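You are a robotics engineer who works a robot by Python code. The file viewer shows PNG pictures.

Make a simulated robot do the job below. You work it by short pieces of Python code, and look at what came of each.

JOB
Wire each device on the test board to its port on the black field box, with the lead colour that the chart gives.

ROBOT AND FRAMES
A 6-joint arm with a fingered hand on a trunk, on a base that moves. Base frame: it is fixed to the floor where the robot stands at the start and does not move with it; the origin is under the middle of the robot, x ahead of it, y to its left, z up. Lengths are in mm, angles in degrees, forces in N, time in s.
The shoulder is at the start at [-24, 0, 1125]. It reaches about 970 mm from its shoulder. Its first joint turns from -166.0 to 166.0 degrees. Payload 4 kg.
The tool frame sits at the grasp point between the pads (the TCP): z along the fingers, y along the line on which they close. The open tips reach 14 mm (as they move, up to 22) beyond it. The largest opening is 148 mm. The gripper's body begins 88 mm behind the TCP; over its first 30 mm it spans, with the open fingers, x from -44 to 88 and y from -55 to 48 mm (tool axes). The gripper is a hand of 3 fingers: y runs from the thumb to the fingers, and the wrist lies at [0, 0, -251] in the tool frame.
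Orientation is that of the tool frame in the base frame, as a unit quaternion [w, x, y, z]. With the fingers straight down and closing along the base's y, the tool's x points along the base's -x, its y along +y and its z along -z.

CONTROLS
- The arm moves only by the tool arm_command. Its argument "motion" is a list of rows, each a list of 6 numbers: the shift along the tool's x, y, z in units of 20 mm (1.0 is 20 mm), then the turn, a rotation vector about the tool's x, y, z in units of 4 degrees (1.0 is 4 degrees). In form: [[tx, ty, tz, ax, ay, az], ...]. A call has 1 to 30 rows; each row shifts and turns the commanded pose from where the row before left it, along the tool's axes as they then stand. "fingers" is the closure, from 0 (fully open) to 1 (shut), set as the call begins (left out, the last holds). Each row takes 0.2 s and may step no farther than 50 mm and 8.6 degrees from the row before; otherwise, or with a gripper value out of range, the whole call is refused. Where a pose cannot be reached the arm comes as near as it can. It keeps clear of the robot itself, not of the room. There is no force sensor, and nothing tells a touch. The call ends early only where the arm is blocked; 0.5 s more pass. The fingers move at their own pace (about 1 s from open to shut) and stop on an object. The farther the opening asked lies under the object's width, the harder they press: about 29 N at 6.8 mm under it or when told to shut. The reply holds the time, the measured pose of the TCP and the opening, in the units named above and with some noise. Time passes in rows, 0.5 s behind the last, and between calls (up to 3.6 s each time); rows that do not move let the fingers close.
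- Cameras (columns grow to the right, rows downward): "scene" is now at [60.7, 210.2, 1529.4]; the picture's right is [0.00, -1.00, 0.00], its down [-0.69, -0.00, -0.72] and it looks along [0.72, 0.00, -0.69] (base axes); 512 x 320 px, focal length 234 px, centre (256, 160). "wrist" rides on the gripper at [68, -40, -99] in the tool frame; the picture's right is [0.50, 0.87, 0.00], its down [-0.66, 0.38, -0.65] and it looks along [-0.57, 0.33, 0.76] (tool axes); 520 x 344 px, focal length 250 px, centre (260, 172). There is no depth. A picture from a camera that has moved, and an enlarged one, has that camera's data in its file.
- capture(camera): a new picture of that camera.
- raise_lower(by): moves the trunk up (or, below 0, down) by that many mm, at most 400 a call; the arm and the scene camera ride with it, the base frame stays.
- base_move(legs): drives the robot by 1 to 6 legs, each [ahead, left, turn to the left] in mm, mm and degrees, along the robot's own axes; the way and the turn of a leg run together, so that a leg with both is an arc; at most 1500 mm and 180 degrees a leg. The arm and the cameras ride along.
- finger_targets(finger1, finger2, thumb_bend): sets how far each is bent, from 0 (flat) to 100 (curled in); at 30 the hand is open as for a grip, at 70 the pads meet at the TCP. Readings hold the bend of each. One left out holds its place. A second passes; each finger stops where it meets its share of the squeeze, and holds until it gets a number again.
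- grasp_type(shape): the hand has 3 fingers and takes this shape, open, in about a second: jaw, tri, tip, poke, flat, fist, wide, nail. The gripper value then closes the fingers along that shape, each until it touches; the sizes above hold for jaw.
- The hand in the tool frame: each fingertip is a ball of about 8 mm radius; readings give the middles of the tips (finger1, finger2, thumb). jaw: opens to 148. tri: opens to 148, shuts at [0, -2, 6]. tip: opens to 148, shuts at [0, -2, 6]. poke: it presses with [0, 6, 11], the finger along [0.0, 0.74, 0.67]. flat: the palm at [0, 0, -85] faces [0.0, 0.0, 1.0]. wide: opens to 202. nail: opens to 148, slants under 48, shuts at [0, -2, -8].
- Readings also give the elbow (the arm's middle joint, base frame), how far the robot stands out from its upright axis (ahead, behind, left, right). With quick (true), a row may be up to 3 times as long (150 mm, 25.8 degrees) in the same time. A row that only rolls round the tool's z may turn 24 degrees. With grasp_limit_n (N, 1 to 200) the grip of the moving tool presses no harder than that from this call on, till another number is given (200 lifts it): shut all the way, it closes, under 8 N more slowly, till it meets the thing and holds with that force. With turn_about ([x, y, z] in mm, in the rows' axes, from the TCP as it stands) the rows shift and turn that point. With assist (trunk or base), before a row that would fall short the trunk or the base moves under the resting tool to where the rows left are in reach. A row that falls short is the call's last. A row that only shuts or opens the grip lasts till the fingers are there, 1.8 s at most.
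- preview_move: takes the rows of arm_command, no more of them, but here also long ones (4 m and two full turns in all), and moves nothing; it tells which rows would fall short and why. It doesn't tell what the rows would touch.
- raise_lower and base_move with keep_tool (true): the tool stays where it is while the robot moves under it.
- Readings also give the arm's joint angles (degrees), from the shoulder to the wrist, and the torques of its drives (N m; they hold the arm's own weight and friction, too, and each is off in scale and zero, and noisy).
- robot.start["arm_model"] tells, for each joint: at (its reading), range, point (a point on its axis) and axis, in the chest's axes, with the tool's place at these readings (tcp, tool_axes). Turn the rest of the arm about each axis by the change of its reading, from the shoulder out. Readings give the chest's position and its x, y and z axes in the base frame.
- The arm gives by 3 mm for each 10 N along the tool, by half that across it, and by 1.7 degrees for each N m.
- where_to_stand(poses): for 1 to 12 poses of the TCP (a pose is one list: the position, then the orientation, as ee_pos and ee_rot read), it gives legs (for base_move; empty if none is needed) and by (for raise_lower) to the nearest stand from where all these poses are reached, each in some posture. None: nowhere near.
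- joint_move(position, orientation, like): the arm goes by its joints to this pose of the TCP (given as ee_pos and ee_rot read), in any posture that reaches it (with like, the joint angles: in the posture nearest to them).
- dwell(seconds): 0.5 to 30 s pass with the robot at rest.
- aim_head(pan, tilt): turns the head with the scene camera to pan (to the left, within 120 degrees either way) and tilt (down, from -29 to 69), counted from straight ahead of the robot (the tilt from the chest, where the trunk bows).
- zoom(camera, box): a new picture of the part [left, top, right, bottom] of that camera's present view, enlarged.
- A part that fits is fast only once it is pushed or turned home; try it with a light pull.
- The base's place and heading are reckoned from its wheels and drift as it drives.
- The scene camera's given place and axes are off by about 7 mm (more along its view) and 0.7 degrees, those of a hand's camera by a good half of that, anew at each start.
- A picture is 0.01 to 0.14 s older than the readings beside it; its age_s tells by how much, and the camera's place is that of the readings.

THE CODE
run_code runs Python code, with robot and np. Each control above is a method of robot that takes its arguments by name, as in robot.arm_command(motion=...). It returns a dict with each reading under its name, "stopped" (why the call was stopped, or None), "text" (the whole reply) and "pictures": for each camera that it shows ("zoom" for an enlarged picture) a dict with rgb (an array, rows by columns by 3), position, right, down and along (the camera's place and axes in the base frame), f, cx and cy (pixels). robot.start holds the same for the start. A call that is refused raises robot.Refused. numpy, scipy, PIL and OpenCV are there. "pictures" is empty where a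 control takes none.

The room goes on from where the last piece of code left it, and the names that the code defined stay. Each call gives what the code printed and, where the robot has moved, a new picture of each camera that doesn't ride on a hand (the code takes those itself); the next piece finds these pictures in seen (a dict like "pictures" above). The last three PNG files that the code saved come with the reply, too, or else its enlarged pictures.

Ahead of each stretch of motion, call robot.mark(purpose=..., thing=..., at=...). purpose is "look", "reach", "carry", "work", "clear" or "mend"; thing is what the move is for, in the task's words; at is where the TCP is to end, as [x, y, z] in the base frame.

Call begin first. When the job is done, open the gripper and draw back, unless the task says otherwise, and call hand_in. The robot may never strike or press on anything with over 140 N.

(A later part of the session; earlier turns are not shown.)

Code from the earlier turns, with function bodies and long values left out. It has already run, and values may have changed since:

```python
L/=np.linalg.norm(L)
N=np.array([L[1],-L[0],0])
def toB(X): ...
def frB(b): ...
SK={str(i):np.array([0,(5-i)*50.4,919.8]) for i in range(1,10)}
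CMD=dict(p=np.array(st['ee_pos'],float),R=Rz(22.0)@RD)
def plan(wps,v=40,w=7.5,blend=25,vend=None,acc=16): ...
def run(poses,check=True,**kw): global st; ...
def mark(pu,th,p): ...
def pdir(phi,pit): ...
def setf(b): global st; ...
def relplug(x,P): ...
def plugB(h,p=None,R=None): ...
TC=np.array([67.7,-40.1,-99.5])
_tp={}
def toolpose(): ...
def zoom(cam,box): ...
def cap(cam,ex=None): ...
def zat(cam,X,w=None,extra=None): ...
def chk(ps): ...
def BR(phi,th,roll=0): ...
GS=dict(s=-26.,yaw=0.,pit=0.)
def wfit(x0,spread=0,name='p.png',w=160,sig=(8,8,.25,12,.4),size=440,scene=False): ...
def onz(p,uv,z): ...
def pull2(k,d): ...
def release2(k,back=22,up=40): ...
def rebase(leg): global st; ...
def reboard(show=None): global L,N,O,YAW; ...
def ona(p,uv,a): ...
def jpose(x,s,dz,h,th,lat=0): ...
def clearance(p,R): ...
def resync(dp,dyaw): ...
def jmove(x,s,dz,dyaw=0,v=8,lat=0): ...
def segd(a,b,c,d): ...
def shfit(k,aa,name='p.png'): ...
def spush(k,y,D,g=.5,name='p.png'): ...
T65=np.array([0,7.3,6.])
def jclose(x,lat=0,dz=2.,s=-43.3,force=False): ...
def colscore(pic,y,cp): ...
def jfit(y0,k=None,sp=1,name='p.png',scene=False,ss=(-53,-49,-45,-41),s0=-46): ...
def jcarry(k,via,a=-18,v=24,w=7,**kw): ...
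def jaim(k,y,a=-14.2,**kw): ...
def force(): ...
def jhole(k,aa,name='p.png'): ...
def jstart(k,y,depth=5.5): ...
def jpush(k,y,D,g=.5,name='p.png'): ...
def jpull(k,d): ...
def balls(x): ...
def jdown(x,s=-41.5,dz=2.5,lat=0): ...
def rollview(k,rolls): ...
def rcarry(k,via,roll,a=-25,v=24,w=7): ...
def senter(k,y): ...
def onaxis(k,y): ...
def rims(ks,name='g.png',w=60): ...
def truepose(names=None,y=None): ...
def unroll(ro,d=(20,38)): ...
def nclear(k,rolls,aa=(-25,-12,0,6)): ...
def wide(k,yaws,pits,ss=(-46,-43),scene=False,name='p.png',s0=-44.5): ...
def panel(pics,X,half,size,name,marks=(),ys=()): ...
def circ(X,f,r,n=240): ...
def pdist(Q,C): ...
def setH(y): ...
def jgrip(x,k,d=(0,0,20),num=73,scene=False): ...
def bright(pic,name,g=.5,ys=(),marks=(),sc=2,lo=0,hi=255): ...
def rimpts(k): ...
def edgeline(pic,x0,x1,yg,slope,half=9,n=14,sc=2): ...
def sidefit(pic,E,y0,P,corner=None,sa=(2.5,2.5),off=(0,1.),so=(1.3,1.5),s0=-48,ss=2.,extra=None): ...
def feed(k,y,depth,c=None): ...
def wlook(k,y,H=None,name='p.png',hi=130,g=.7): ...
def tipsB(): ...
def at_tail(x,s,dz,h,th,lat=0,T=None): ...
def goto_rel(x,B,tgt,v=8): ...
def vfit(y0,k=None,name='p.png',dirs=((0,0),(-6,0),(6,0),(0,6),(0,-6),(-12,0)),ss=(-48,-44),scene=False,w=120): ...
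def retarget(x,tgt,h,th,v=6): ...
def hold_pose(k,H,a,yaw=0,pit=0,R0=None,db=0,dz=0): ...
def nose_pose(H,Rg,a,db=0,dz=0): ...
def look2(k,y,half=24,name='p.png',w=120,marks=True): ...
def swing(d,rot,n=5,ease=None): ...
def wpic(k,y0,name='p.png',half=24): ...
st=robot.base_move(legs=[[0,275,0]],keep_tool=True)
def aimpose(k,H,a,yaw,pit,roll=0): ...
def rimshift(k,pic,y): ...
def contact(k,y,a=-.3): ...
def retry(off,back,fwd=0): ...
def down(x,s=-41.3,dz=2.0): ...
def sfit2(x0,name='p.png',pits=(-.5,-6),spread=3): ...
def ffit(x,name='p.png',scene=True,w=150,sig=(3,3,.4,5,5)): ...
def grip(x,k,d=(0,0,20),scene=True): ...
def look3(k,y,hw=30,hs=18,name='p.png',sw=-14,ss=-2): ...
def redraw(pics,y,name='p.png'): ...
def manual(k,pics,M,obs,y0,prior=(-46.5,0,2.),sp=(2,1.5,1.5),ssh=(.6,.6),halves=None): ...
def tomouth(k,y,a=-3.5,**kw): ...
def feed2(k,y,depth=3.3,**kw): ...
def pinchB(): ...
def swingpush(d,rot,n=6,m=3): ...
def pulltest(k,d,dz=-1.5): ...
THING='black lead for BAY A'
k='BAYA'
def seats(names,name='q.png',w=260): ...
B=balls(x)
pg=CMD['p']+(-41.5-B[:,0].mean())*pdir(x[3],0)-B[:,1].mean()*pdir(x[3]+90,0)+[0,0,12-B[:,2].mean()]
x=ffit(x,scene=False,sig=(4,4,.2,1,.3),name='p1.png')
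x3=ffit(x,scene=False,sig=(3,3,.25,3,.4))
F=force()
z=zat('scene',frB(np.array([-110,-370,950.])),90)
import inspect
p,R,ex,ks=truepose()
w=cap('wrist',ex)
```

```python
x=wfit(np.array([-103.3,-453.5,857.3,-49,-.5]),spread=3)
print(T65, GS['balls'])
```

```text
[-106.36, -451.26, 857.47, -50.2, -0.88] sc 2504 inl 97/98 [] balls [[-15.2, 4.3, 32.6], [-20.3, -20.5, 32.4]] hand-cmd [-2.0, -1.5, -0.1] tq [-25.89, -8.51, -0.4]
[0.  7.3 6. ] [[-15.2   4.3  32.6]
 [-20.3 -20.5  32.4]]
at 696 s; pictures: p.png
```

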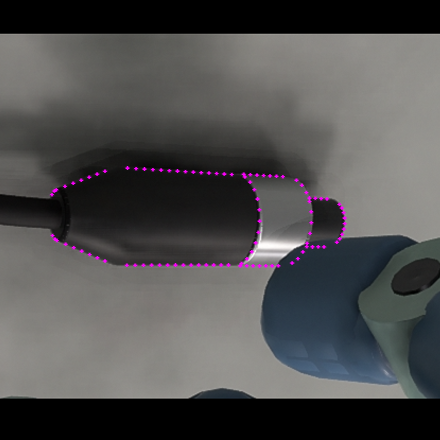

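```python
pg,Rg=jpose(x,-41.3,2.6,x[3],27)
mark('mend',THING,pg)
ps=plan([(pg+[0,0,15],Rg)],v=10,w=4);chk(ps);run(ps)
x=ffit(x,scene=False,sig=(4,4,.2,1,.3));print(st['fingertips'],st['bend'])
bright(cap('wrist'),'w.png',.6)
```

```text
q min [42, 45, 44, -1, 44, 7, 0] max [43, 50, 56, 5, 52, 20, 0]
t 696.8 rows 4 at [-140.46, -413.49, 877.3] err [-1.38, -1.44, 0.37] [-0.1, 0.04, -0.46] q [44, 45, 56, 5, 44, 7]
[] [-106.36, -451.26, 857.47, -50.2, -0.88] inl 5/5 balls [[-41.0, 10.2, 18.0], [-41.2, -15.1, 17.9]] hand-cmd [-1.38, -1.44, 0.37]
[[12.3, 7.8, 5.5], [-13.0, 7.8, 5.7], [-0.2, 28.9, -38.1]] [66.0, 66.0, 100.0]
at 697 s; pictures: scene, p.png, w.png
```

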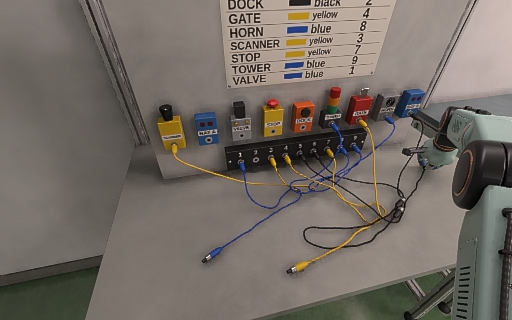

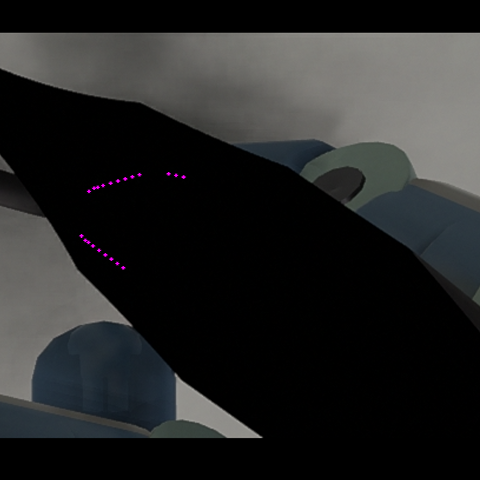

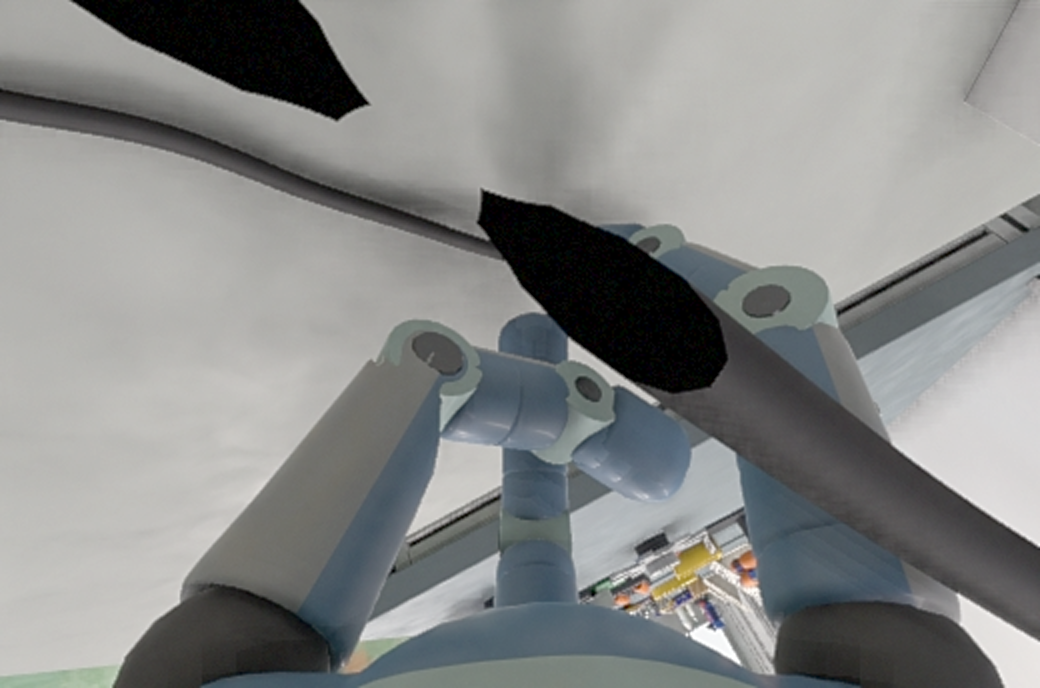

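```python
z=zoom('scene',[385,95,470,205]) if False else robot.zoom(camera='scene',box=[365,95,485,215])['pictures']['zoom']
bright(z,'p.png',.7,sc=2)
p,R=toolpose();print('cam',toB(p+R@TC))
```

```text
cam [-139.  -308.3  947.7]
at 697 s; pictures: p.png
```

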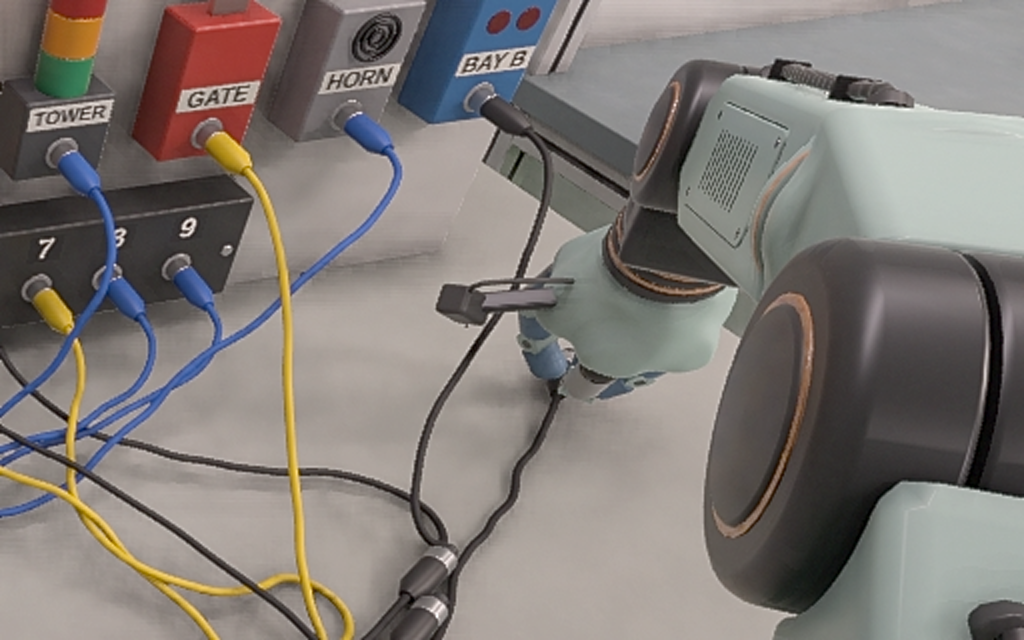

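```python
GS['tq']=np.array(st['joint torques'])
goto_rel(x,GS['B'].mean(0),(-41.5,0,2.6))
print(force(),st['fingertips'],st['bend'])
x3=ffit(x,scene=False,sig=(3,3,.2,1,.3))
bright(cap('wrist'),'w.png',.6)
```

```text
t 697.8 rows 3 at [-139.33, -412.0, 861.5] err [-1.31, -1.66, 0.03] [0.05, -0.02, -0.47] q [43, 46, 57, 5, 42, 8]
[ 0.2 -0.2 -2.4] [[12.3, 7.8, 5.5], [-13.0, 7.8, 5.7], [-0.2, 28.9, -38.1]] [66.0, 66.0, 100.0]
[] [-106.21, -449.37, 857.42, -50.49, -0.92] inl 31/33 balls [[-39.9, 11.0, 2.4], [-39.9, -14.3, 2.2]] hand-cmd [-1.31, -1.66, 0.03]
at 698 s; pictures: scene, p.png, w.png
```

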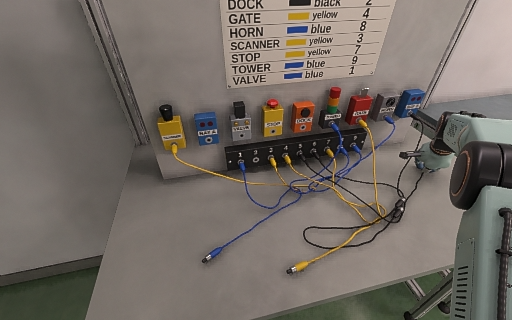

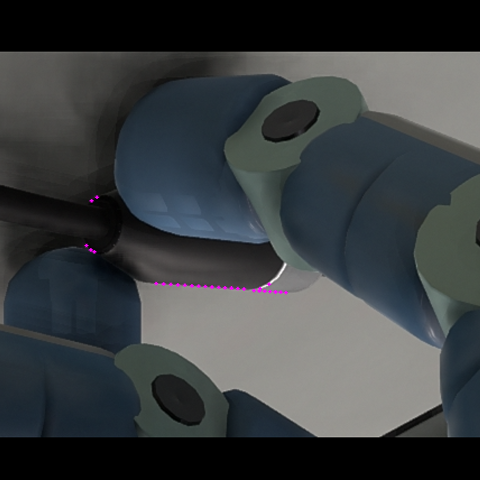

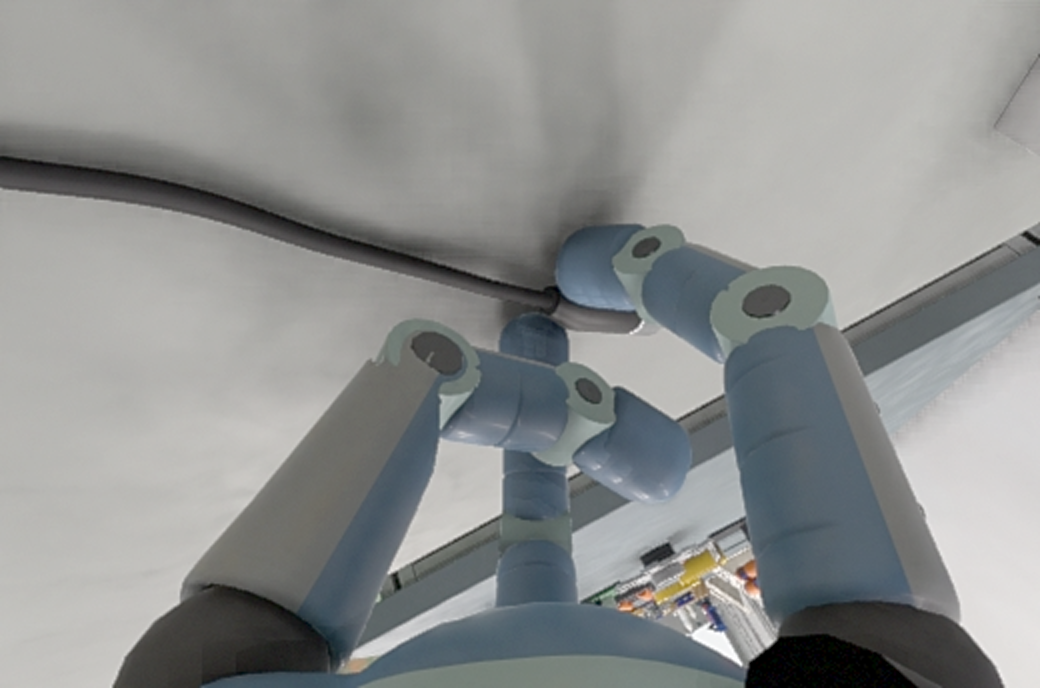

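```python
B=GS['B'].mean(0)
f=pdir(x3[3],0);l=pdir(x3[3]+90,0)
run([(CMD['p']-1.3*f+1.3*l+[0,0,.2],CMD['R'])])
x3=ffit(x3,scene=False,sig=(3,3,.2,1,.3),name='p1.png');print(force())
```

```text
t 698.5 rows 1 at [-137.82, -410.13, 862.2] err [-0.3, -1.78, 0.63] [-0.08, -0.14, -0.58] q [43, 45, 58, 5, 42, 8]
[] [-105.75, -450.18, 857.41, -50.81, -0.96] inl 32/33 balls [[-41.5, 13.0, 3.2], [-40.3, -13.3, 2.4]] hand-cmd [-0.3, -1.78, 0.63]
[-0.1  0.8 -3.7]
at 699 s; pictures: scene, p1.png
```

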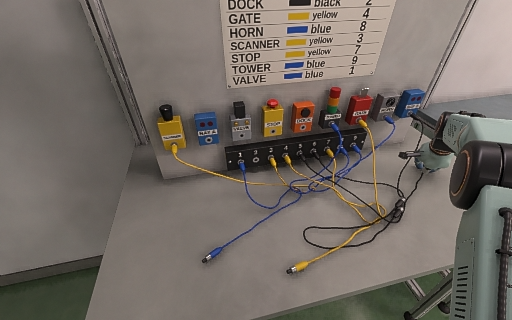

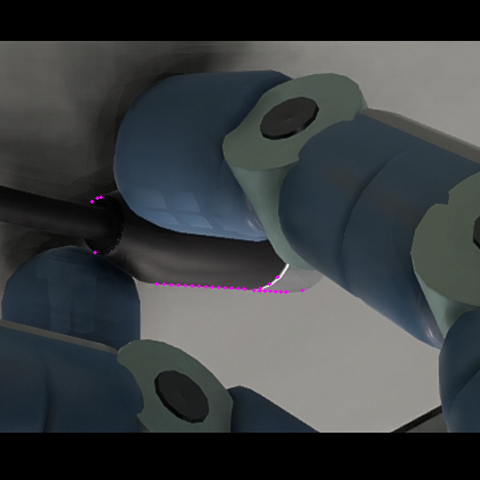

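```python
run([(CMD['p']+[0,0,.8],CMD['R'])]);print(force(),st['fingertips'],st['bend'])
p,R,ex,ks=truepose();print(relplug(x3,p+np.array(st['fingertips'])[:2]@R.T).round(1))
```

```text
t 699.3 rows 1 at [-139.05, -407.81, 861.2] err [-1.18, 0.05, -1.23] [-0.01, -0.08, -0.54] q [43, 45, 58, 5, 42, 8]
[-0.3 -0.1 -0.6] [[14.1, 7.3, 5.5], [-13.0, 7.4, 5.0], [-0.2, 28.9, -38.1]] [66.0, 67.0, 100.0]
[[-43.9  15.2   1.8]
 [-44.  -11.9   2.3]]
at 700 s; pictures: scene
```

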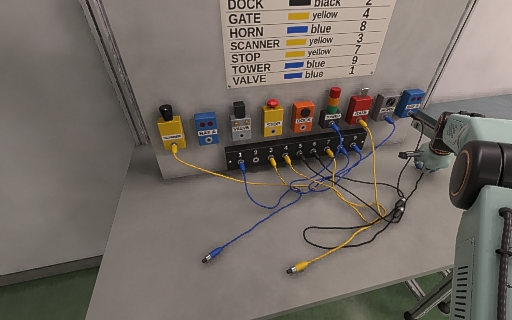

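```python
x3=ffit(x3,scene=False,sig=(3,3,.2,1,.3),name='p1.png');print(force(),st['fingertips'])
```

```text
[] [-106.4, -448.21, 857.32, -50.79, -0.98] inl 36/37 balls [[-41.9, 14.5, 1.9], [-42.1, -12.6, 2.4]] hand-cmd [-1.18, 0.05, -1.23]
[-0.3 -0.1 -0.6] [[14.1, 7.3, 5.5], [-13.0, 7.4, 5.0], [-0.2, 28.9, -38.1]]
at 700 s; pictures: p1.png
```

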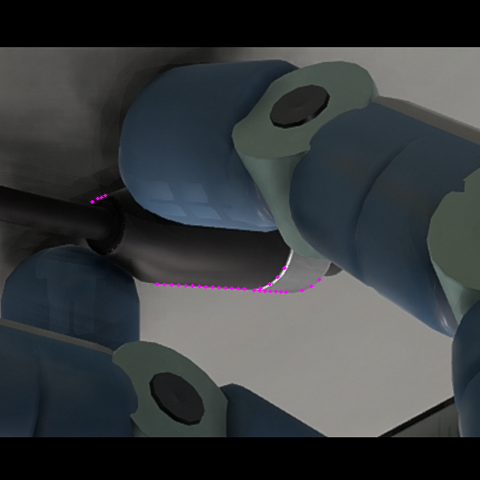

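```python
setf([100,100,None]);print(force())
x4=ffit(x3,scene=False,sig=(3,3,1,4,4),name='p1.png')
```

```text
bend [70.0, 75.0, 100.0] tips [[11.1, 2.3, 3.7], [-2.8, -2.1, -1.8], [-0.3, 27.6, -40.6]] 
[-0.3  0.4 -3.5]
[] [-108.47, -450.66, 857.52, -55.14, -3.62] inl 12/17 balls [[-48.5, 9.6, -0.2], [-54.0, -4.8, 2.3]] hand-cmd [-2.15, -1.0, -0.17]
at 701 s; pictures: scene, p1.png
```

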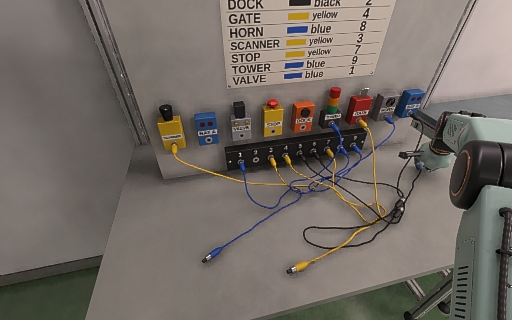

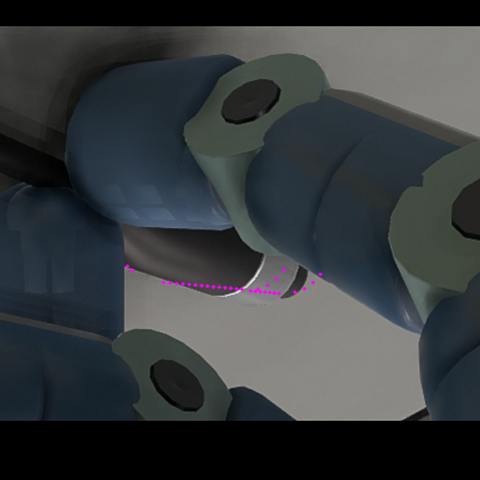

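```python
bright(cap('wrist'),'w.png',.6)
z=robot.zoom(camera='scene',box=[405,145,445,185])['pictures']['zoom'];bright(z,'p.png',.7,sc=2)
print(st['fingertips'],st['bend'],st.get('opening'))
```

```text
[[11.1, 2.3, 3.7], [-2.8, -2.1, -1.8], [-0.3, 27.6, -40.6]] [70.0, 75.0, 100.0] None
at 701 s; pictures: w.png, p.png
```

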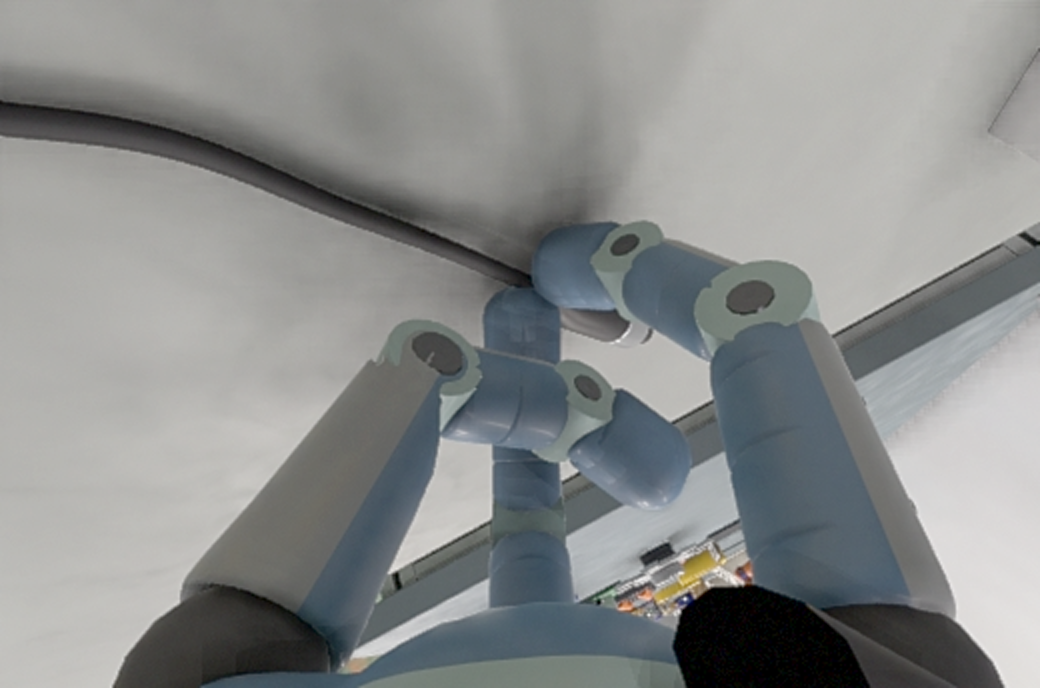

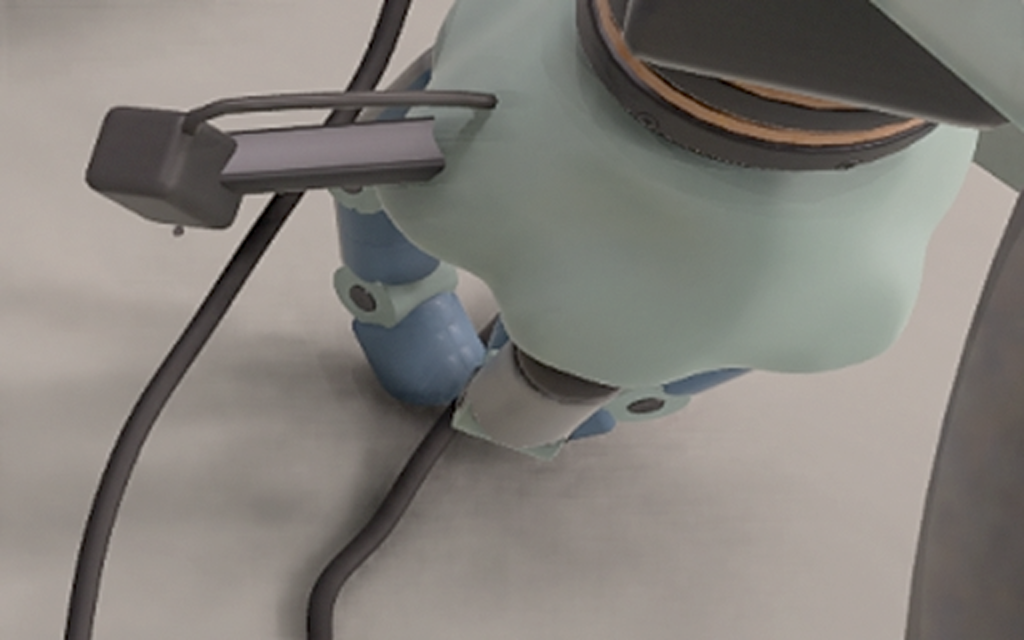

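```python
setf([66,66,None]);print(force())
x3=ffit(np.r_[x3[:3],-55,-.9],scene=False,sig=(5,5,.2,6,.3),name='p1.png');x3=ffit(x3,scene=False,sig=(5,5,.2,6,.3),name='p1.png')
bright(cap('wrist'),'w.png',.6)
```

```text
bend [67.0, 66.0, 100.0] tips [[15.3, 5.2, 4.2], [-16.0, 6.6, 4.7], [-0.3, 27.6, -40.6]] 
[-0.2 -0.5 -1.3]
[] [-111.18, -450.11, 857.25, -59.53, -0.83] inl 55/58 balls [[-44.5, 13.3, 2.4], [-38.3, -17.4, 2.6]] hand-cmd [-1.17, -1.05, -1.13]
[] [-111.19, -450.3, 857.18, -59.58, -0.71] inl 53/55 balls [[-44.7, 13.4, 2.5], [-38.4, -17.3, 2.8]] hand-cmd [-1.17, -1.05, -1.13]
at 702 s; pictures: scene, p1.png, w.png
```

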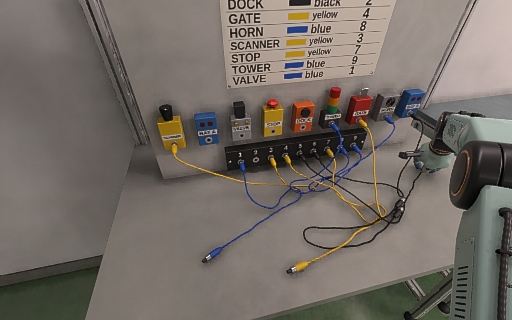

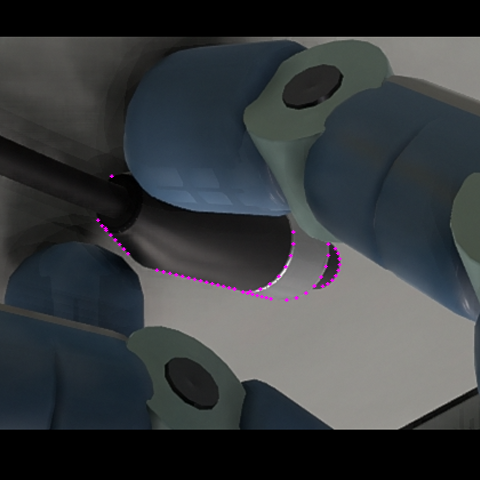

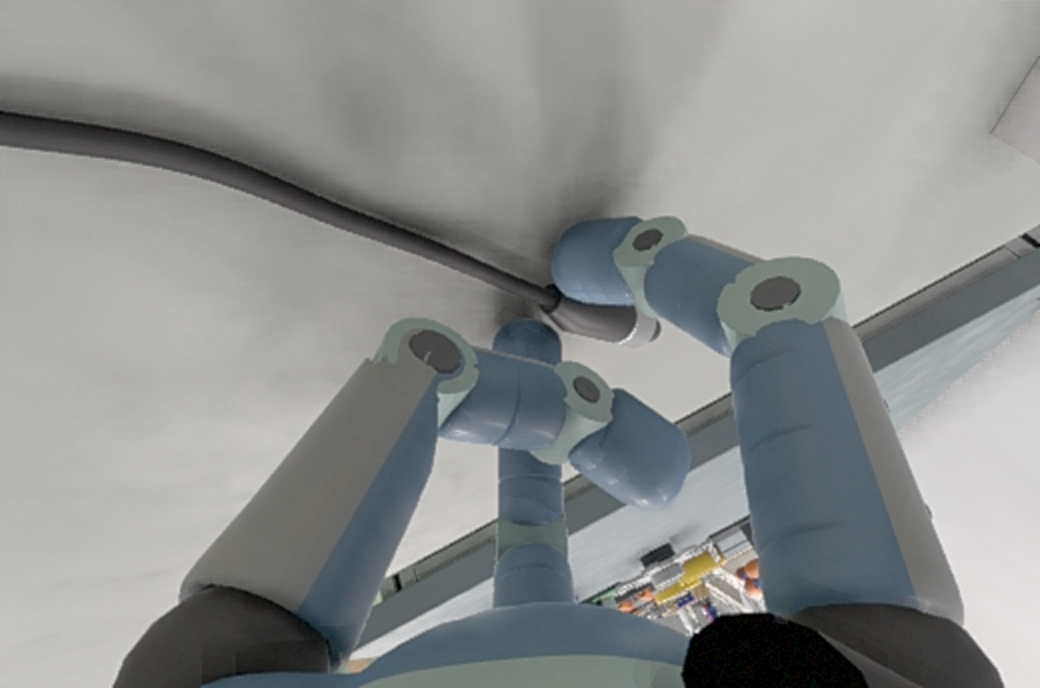

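```python
x=x3.copy()
pg,Rg=jpose(x,-41.0,2.6,x[3],27)
pg=pg+ (1.2*N+1.0*L)
run(plan([(CMD['p']+[0,0,7],CMD['R']),(pg+[0,0,8],Rg)],v=8,w=4,blend=3))
print(st['fingertips'],st['bend'])
x=ffit(x,scene=False,sig=(4,4,.2,3,.3));print(force())
```

```text
t 703.1 rows 4 at [-135.84, -407.59, 869.2] err [-0.61, -1.91, -0.36] [0.0, -0.05, -0.19] q [41, 46, 55, -2, 45, 22]
[[13.7, 7.7, 6.1], [-14.3, 7.0, 5.2], [0.5, 28.7, -38.7]] [66.0, 66.0, 100.0]
[] [-110.82, -451.66, 857.2, -59.61, -0.71] inl 36/38 balls [[-41.0, 14.1, 9.8], [-42.1, -13.9, 10.3]] hand-cmd [-0.61, -1.91, -0.36]
[-0.8 -0.2 -0. ]
at 703 s; pictures: scene, p.png
```

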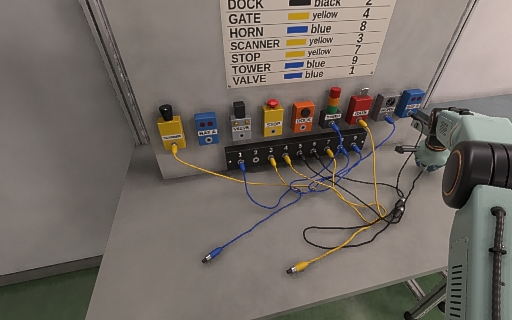

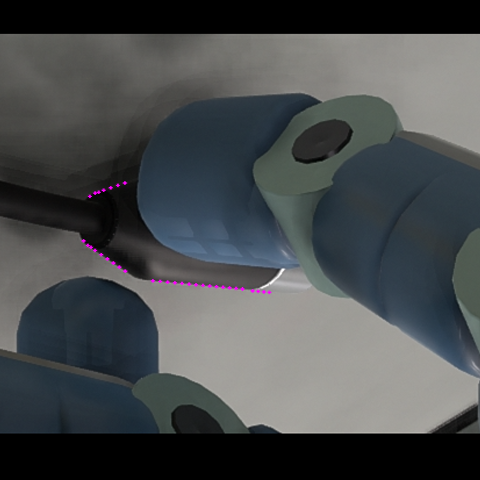

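```python
GS['tq']=np.array(st['joint torques'])
goto_rel(x,GS['B'].mean(0),(-41.0,0,2.4))
print(force(),st['fingertips'],st['bend'])
x3=ffit(x,scene=False,sig=(3,3,.2,1,.3))
```

```text
t 704.0 rows 2 at [-137.56, -406.79, 861.8] err [-1.74, -1.13, 0.4] [-0.04, -0.09, -0.26] q [41, 46, 56, -3, 44, 22]
[ 0.9 -0.2 -1.8] [[13.7, 7.7, 6.1], [-13.9, 8.2, 6.8], [0.5, 28.7, -38.7]] [66.0, 66.0, 100.0]
[] [-111.78, -451.19, 857.16, -59.72, -0.82] inl 34/36 balls [[-40.8, 13.9, 2.9], [-40.1, -13.7, 2.5]] hand-cmd [-1.74, -1.13, 0.4]
at 704 s; pictures: scene, p.png
```

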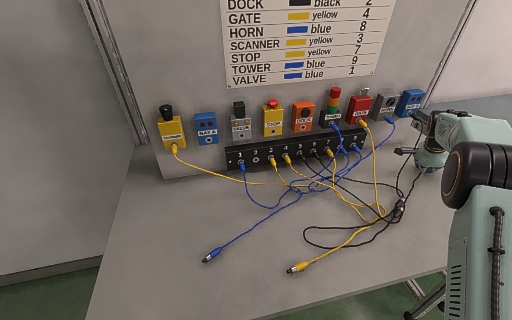

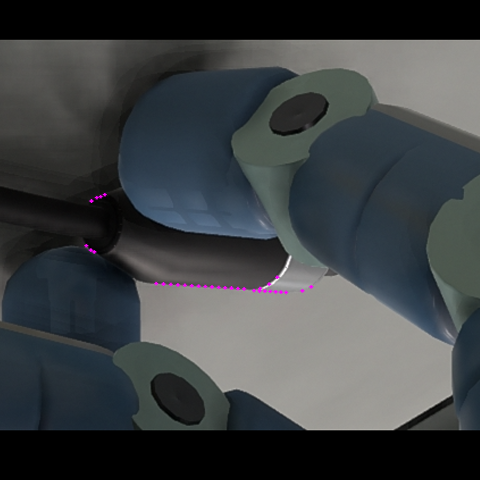

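```python
setf([100,100,None]);print(force())
x4=ffit(x3,scene=False,sig=(3,3,1,4,4),name='p1.png')
```

```text
bend [72.0, 73.0, 100.0] tips [[6.4, -0.4, 1.1], [-5.6, -0.8, -0.3], [0.5, 28.7, -38.7]] 
[ 0.1  0.2 -1.8]
[] [-115.19, -453.82, 857.77, -64.1, 1.87] inl 21/29 balls [[-51.0, 7.0, 4.7], [-51.1, -5.0, 5.7]] hand-cmd [-1.57, -1.48, -0.24]
at 705 s; pictures: scene, p1.png
```

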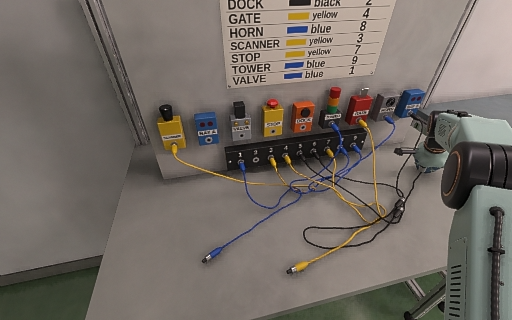

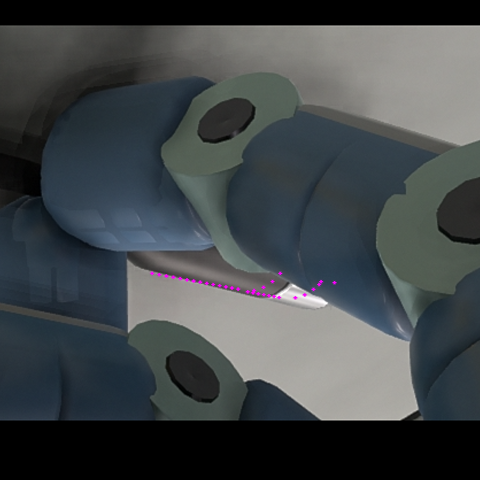

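```python
bright(cap('wrist'),'w.png',.6)
z=robot.zoom(camera='wrist',box=[215,105,345,191])['pictures']['zoom'];bright(z,'p1.png',.5,sc=2)
z=robot.zoom(camera='scene',box=[410,150,445,185])['pictures']['zoom'];bright(z,'p.png',.6,sc=2)
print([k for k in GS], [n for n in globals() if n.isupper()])
```

```text
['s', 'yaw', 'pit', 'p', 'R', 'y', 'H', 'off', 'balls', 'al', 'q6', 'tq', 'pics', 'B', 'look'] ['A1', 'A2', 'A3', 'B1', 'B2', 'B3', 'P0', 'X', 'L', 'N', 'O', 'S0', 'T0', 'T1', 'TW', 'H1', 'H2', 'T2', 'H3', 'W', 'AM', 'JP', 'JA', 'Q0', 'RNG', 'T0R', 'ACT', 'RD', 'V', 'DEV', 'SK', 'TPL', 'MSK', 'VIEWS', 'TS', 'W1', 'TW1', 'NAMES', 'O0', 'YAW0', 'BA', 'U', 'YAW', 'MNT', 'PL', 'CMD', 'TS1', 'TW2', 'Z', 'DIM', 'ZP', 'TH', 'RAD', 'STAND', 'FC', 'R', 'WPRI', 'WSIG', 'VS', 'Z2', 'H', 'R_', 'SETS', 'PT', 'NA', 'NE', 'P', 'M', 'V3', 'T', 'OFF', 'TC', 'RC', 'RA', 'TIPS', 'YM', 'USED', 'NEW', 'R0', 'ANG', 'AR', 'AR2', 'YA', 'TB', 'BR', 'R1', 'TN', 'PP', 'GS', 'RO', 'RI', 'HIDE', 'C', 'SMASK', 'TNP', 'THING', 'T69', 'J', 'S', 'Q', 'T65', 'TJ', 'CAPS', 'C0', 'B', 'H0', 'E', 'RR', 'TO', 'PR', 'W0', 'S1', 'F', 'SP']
at 705 s; pictures: w.png, p1.png, p.png
```

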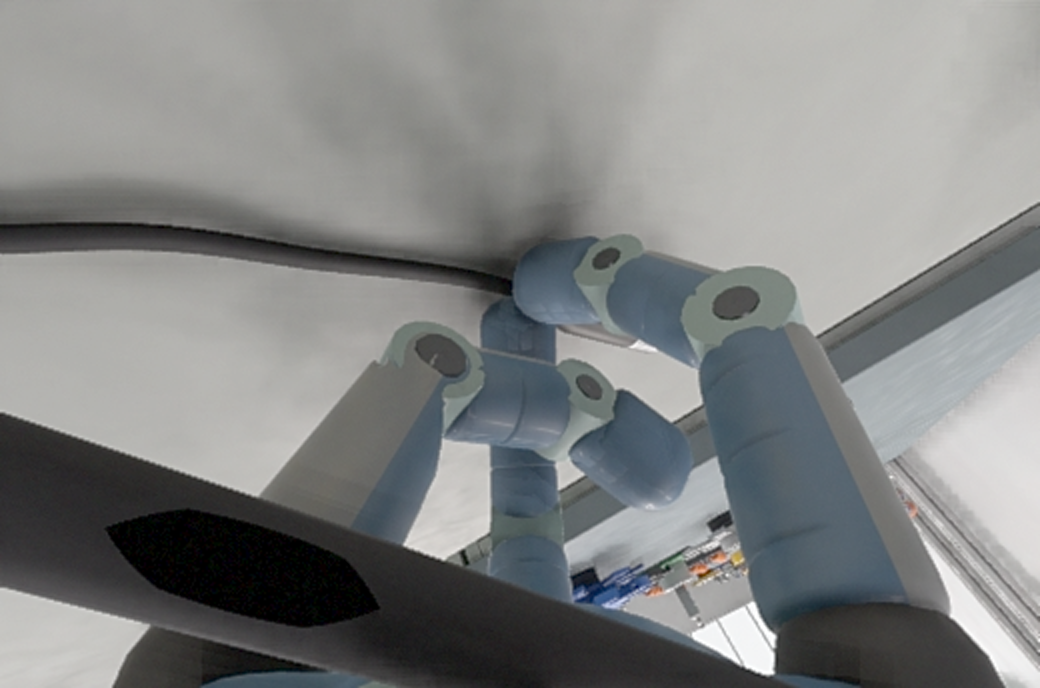

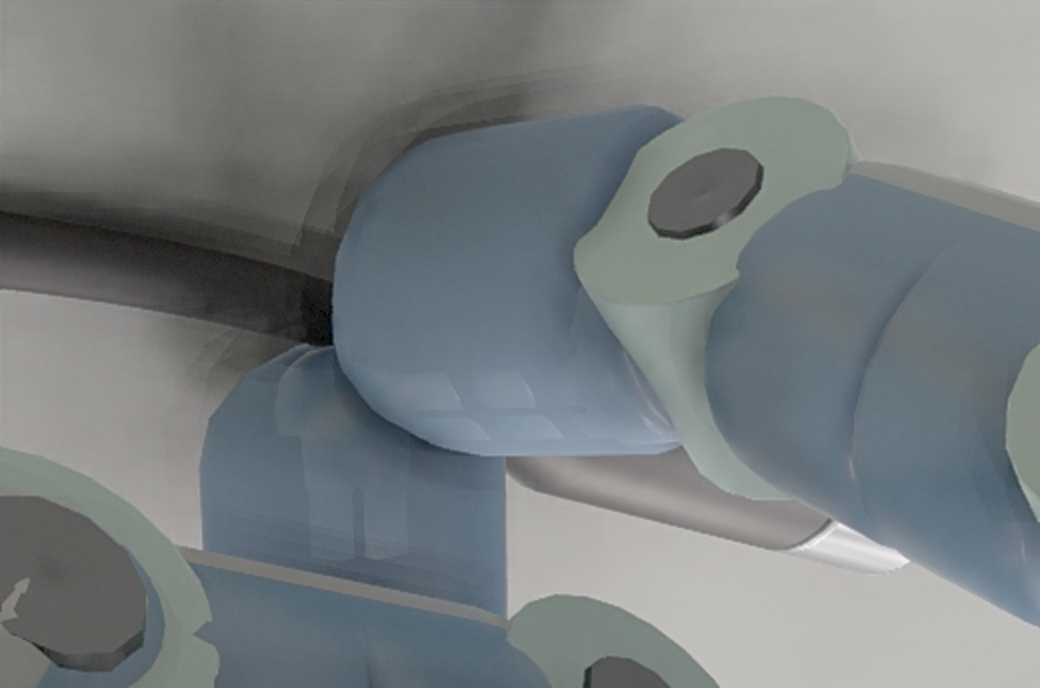

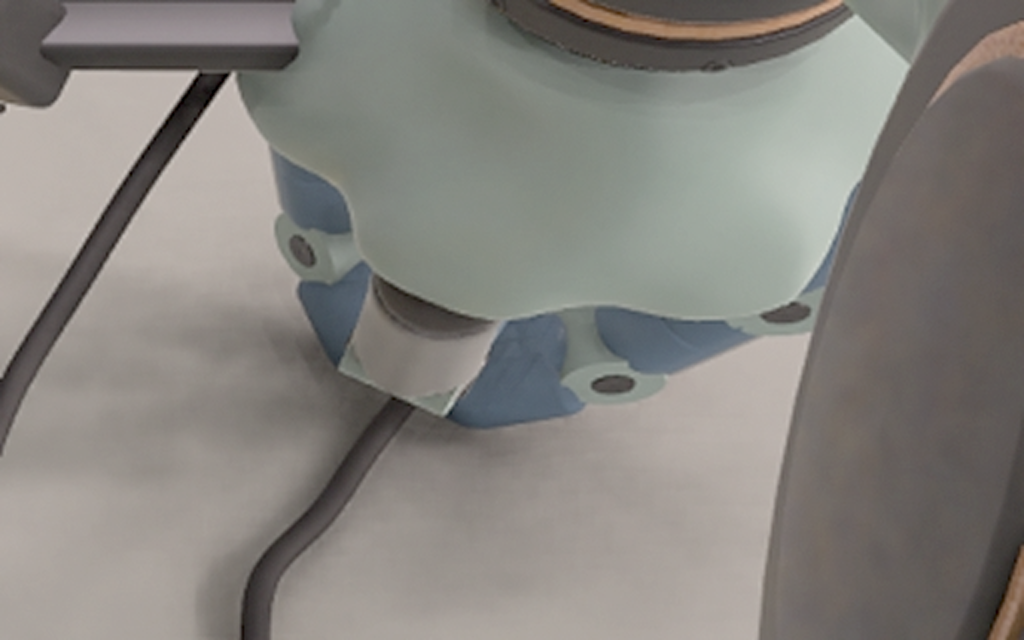

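```python
mark('carry',THING,frB(SK[k]+[-62,0,0]));p,R=toolpose();xx=np.r_[x4[:4],-2.];H=((frB(xx[:3])-p)@R,pdir(*xx[3:5])@R)
run(plan([(CMD['p']-2*N+3*L+[0,0,16],CMD['R'])],v=7));p,R=toolpose();print(st['fingertips'],st['bend'])
bright(cap('wrist'),'w.png',.6)
y=vfit(plugB(H,p,R),dirs=((0,0),(0,-7),(7,0),(-7,0),(-10,-8)),ss=(-46,-50),scene=False)
```

```text
t 706.1 rows 3 at [-138.77, -403.07, 877.0] err [-0.42, -0.39, -0.63] [0.07, -0.01, -0.13] q [41, 44, 56, -2, 45, 22]
[[4.2, -2.8, -0.2], [-6.9, -2.9, -2.0], [-0.6, 27.6, -40.3]] [74.0, 73.0, 100.0]
[] sc [301, 232, 229, 204] inl 21/24 sd [0.61, 3.45, 2.22, 2.68, 3.58] balls [[-49.4, 0.3, 5.9], [-49.3, -10.8, 7.4]] in hand: yaw -4.3 tilt 20.3 | ang [-64.0, 6.6] [-113.91, -444.28, 876.33] [[4.2, -2.8, -0.2], [-6.9, -2.9, -2.0]] [74.0, 73.0, 100.0]
at 706 s; pictures: scene, w.png, p.png
```

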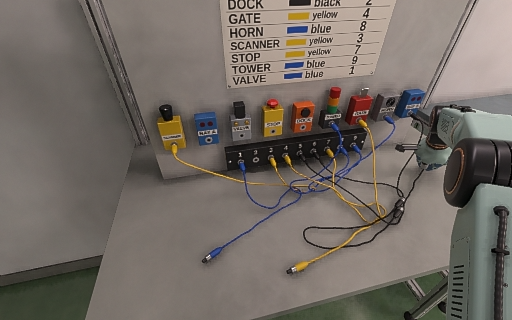

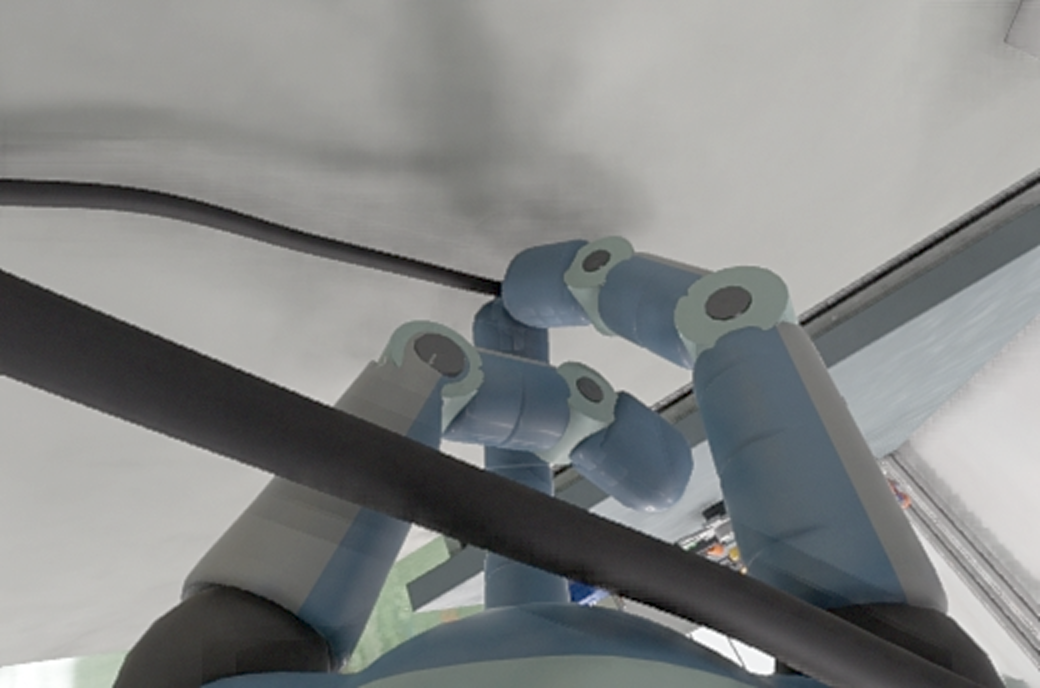

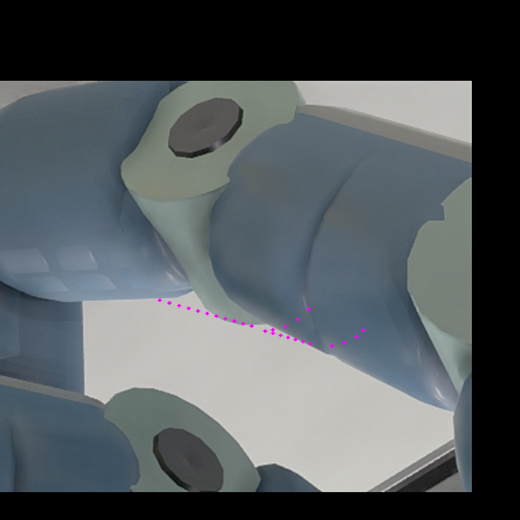

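```python
mark('mend',THING,CMD['p']-[0,0,12])
run(plan([(CMD['p']+[0,0,-12],CMD['R'])],v=6))
setf([66,66,None])
bright(cap('wrist'),'w.png',.6)
x=ffit(np.r_[x4[0]-2,x4[1]+3,857.3,-62,-.8],scene=False,sig=(6,6,.2,8,.3));x=ffit(x,scene=False,sig=(6,6,.2,8,.3))
```

```text
t 707.3 rows 3 at [-139.73, -405.48, 864.6] err [-1.49, -2.4, -1.16] [0.03, -0.0, -0.14] q [41, 45, 57, -3, 44, 23]
bend [66.0, 66.0, 100.0] tips [[12.7, 6.9, 5.8], [-14.1, 7.8, 6.1], [-0.5, 27.9, -38.9]] 
[] [-109.04, -451.06, 857.29, -54.96, -0.8] inl 28/29 balls [[-44.3, 13.6, 5.2], [-45.5, -13.2, 5.3]] hand-cmd [-1.42, -2.54, -0.99]
[] [-108.97, -451.11, 857.3, -54.84, -0.81] inl 29/29 balls [[-44.3, 13.6, 5.2], [-45.7, -13.1, 5.3]] hand-cmd [-1.42, -2.54, -0.99]
at 709 s; pictures: scene, w.png, p.png
```

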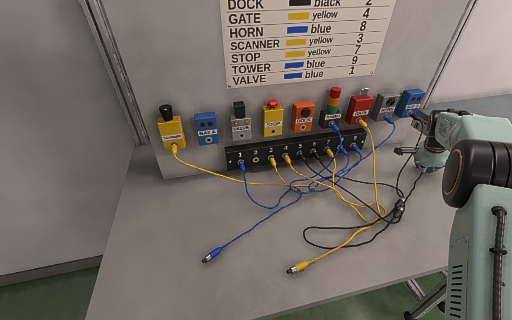

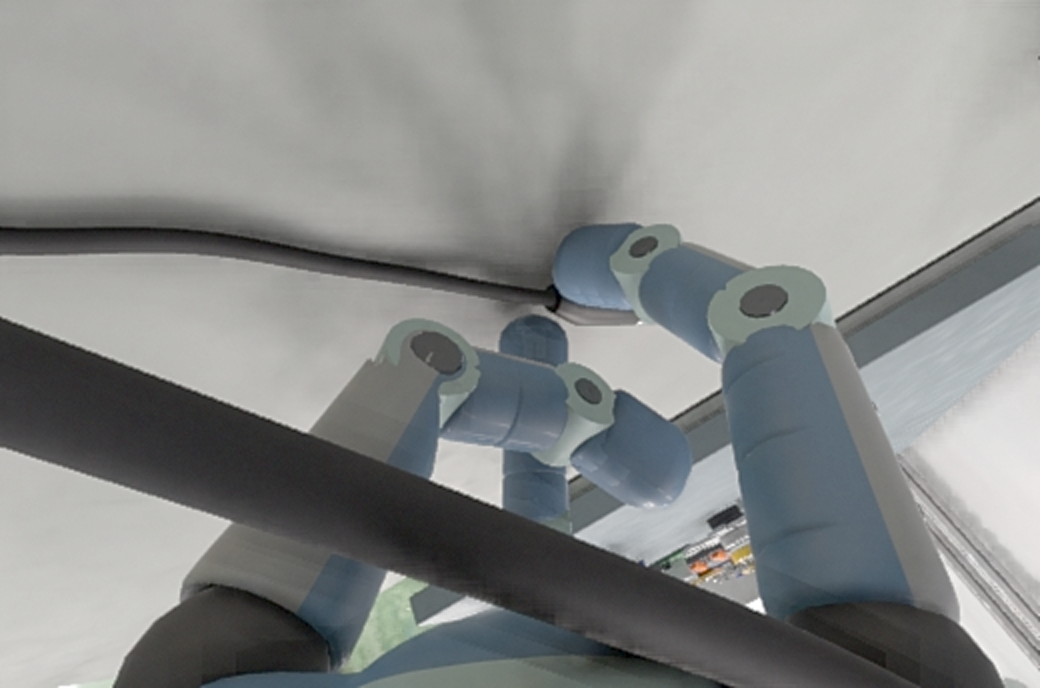

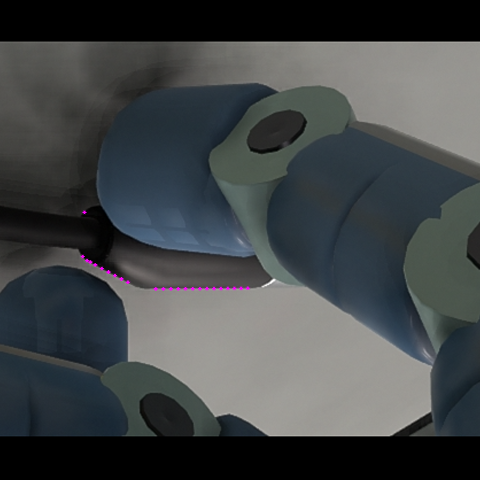

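```python
def calm(off=(-1.3,-1.3,-.3)):
    """use the commanded place plus the mean offset in place of one noisy reading"""
    p,R=toolpose();_tp['v']=(CMD['p']+off[0]*N+off[1]*L+[0,0,off[2]],R)
calm();x=ffit(x,scene=False,sig=(6,6,.2,8,.3))
B=GS['B'].mean(0);tgt=np.array([-39.0,0,2.2])
T=np.array(st['fingertips'])[:2].mean(0);c=CMD['p']+CMD['R']@T
f=pdir(x[3],0);l=pdir(x[3]+90,0);d=np.stack([f,l,np.cross(f,l)],1)@(tgt-B)
Rg=BR(x[3],27);pg=c+d-Rg@T
GS['tq']=np.array(st['joint torques'])
run(plan([(pg+[0,0,2.5],Rg),(pg,Rg)],v=5,w=3,blend=2))
print(force(),st['fingertips'],st['bend'])
calm();x3=ffit(x,scene=False,sig=(3,3,.2,3,.3))
```

```text
[] [-109.09, -450.94, 857.3, -55.09, -0.81] inl 29/29 balls [[-45.1, 14.3, 5.9], [-46.3, -12.5, 6.0]] hand-cmd [-1.3, -1.3, -0.3]
t 709.4 rows 2 at [-136.67, -410.48, 862.5] err [-1.56, -1.42, 0.47] [-0.05, 0.04, -0.21] q [42, 46, 56, 1, 43, 15]
[ 0.2  0.1 -0.2] [[12.7, 6.9, 5.8], [-14.1, 7.8, 6.1], [-0.1, 27.5, -37.6]] [66.0, 66.0, 100.0]
[] [-108.32, -449.75, 857.26, -55.1, -0.89] inl 32/33 balls [[-38.8, 12.1, 2.2], [-38.0, -14.7, 2.4]] hand-cmd [-1.3, -1.3, -0.3]
at 709 s; pictures: scene, p.png
```

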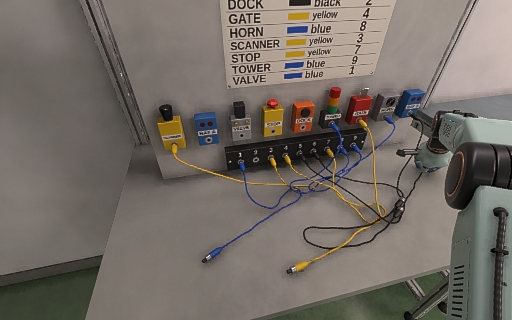

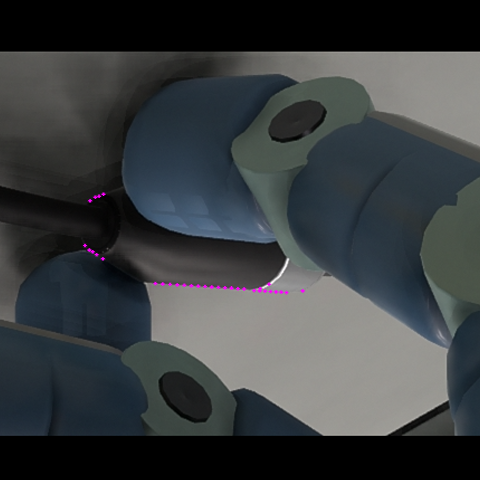

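```python
f=pdir(x3[3],0);l=pdir(x3[3]+90,0)
run([(CMD['p']+.9*l-.3*f+[0,0,-.9],CMD['R'])]);print(force(),st['fingertips'])
calm();x3=ffit(x3,scene=False,sig=(3,3,.2,3,.3),name='p0.png')
B=GS['B'].mean(0)
if abs(B[1])<1.0 and force()[2]>-4.5:
    setf([100,100,None]);print(force());calm()
    x4=ffit(x3,scene=False,sig=(3,3,1,4,4),name='p1.png')
```

```text
t 710.1 rows 1 at [-136.95, -410.37, 862.2] err [-2.4, -2.05, 1.04] [-0.07, 0.05, -0.22] q [42, 46, 56, 1, 43, 15]
[ 0.4 -0.1 -1.6] [[13.1, 8.4, 6.3], [-12.9, 7.4, 6.2], [-0.1, 27.5, -37.6]]
[] [-107.39, -448.32, 857.18, -55.52, -0.98] inl 30/34 balls [[-37.0, 11.5, 1.6], [-37.8, -14.5, 1.2]] hand-cmd [-1.3, -1.3, -0.3]
at 710 s; pictures: scene, p0.png
```

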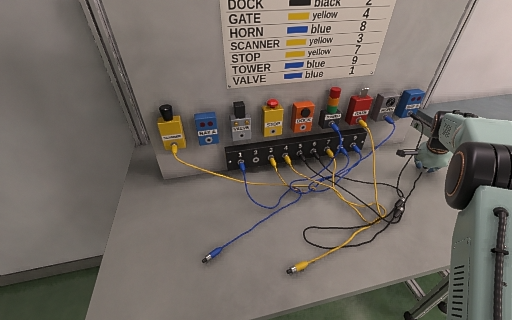

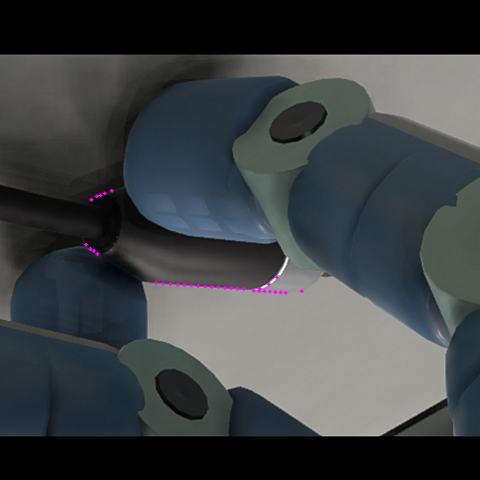

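```python
setf([100,100,None]);print(force());calm((-1.8,-1.6,.3))
x4=ffit(x3,scene=False,sig=(3,3,1,4,4),name='p1.png')
```

```text
bend [70.0, 71.0, 100.0] tips [[10.3, 2.5, 3.0], [-9.3, 1.9, 3.6], [-0.1, 27.5, -37.6]] 
[-0.2 -0.4 -2.3]
[] [-108.73, -451.38, 857.83, -57.42, 0.87] inl 29/33 balls [[-45.8, 9.4, 3.1], [-45.4, -10.2, 2.3]] hand-cmd [-1.8, -1.6, 0.3]
at 711 s; pictures: scene, p1.png
```

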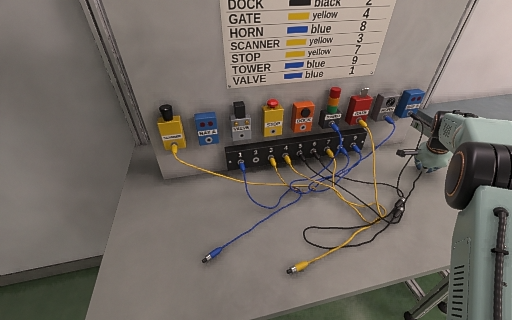

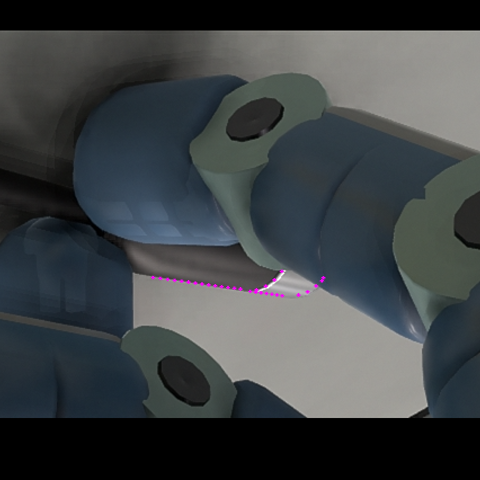

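```python
z=robot.zoom(camera='scene',box=[290,140,430,250])['pictures']['zoom'];bright(z,'p.png',.6,sc=2)
z=robot.zoom(camera='scene',box=[365,190,425,235])['pictures']['zoom'];bright(z,'p1.png',.55,sc=2)
```

```text
at 711 s; pictures: p.png, p1.png
```

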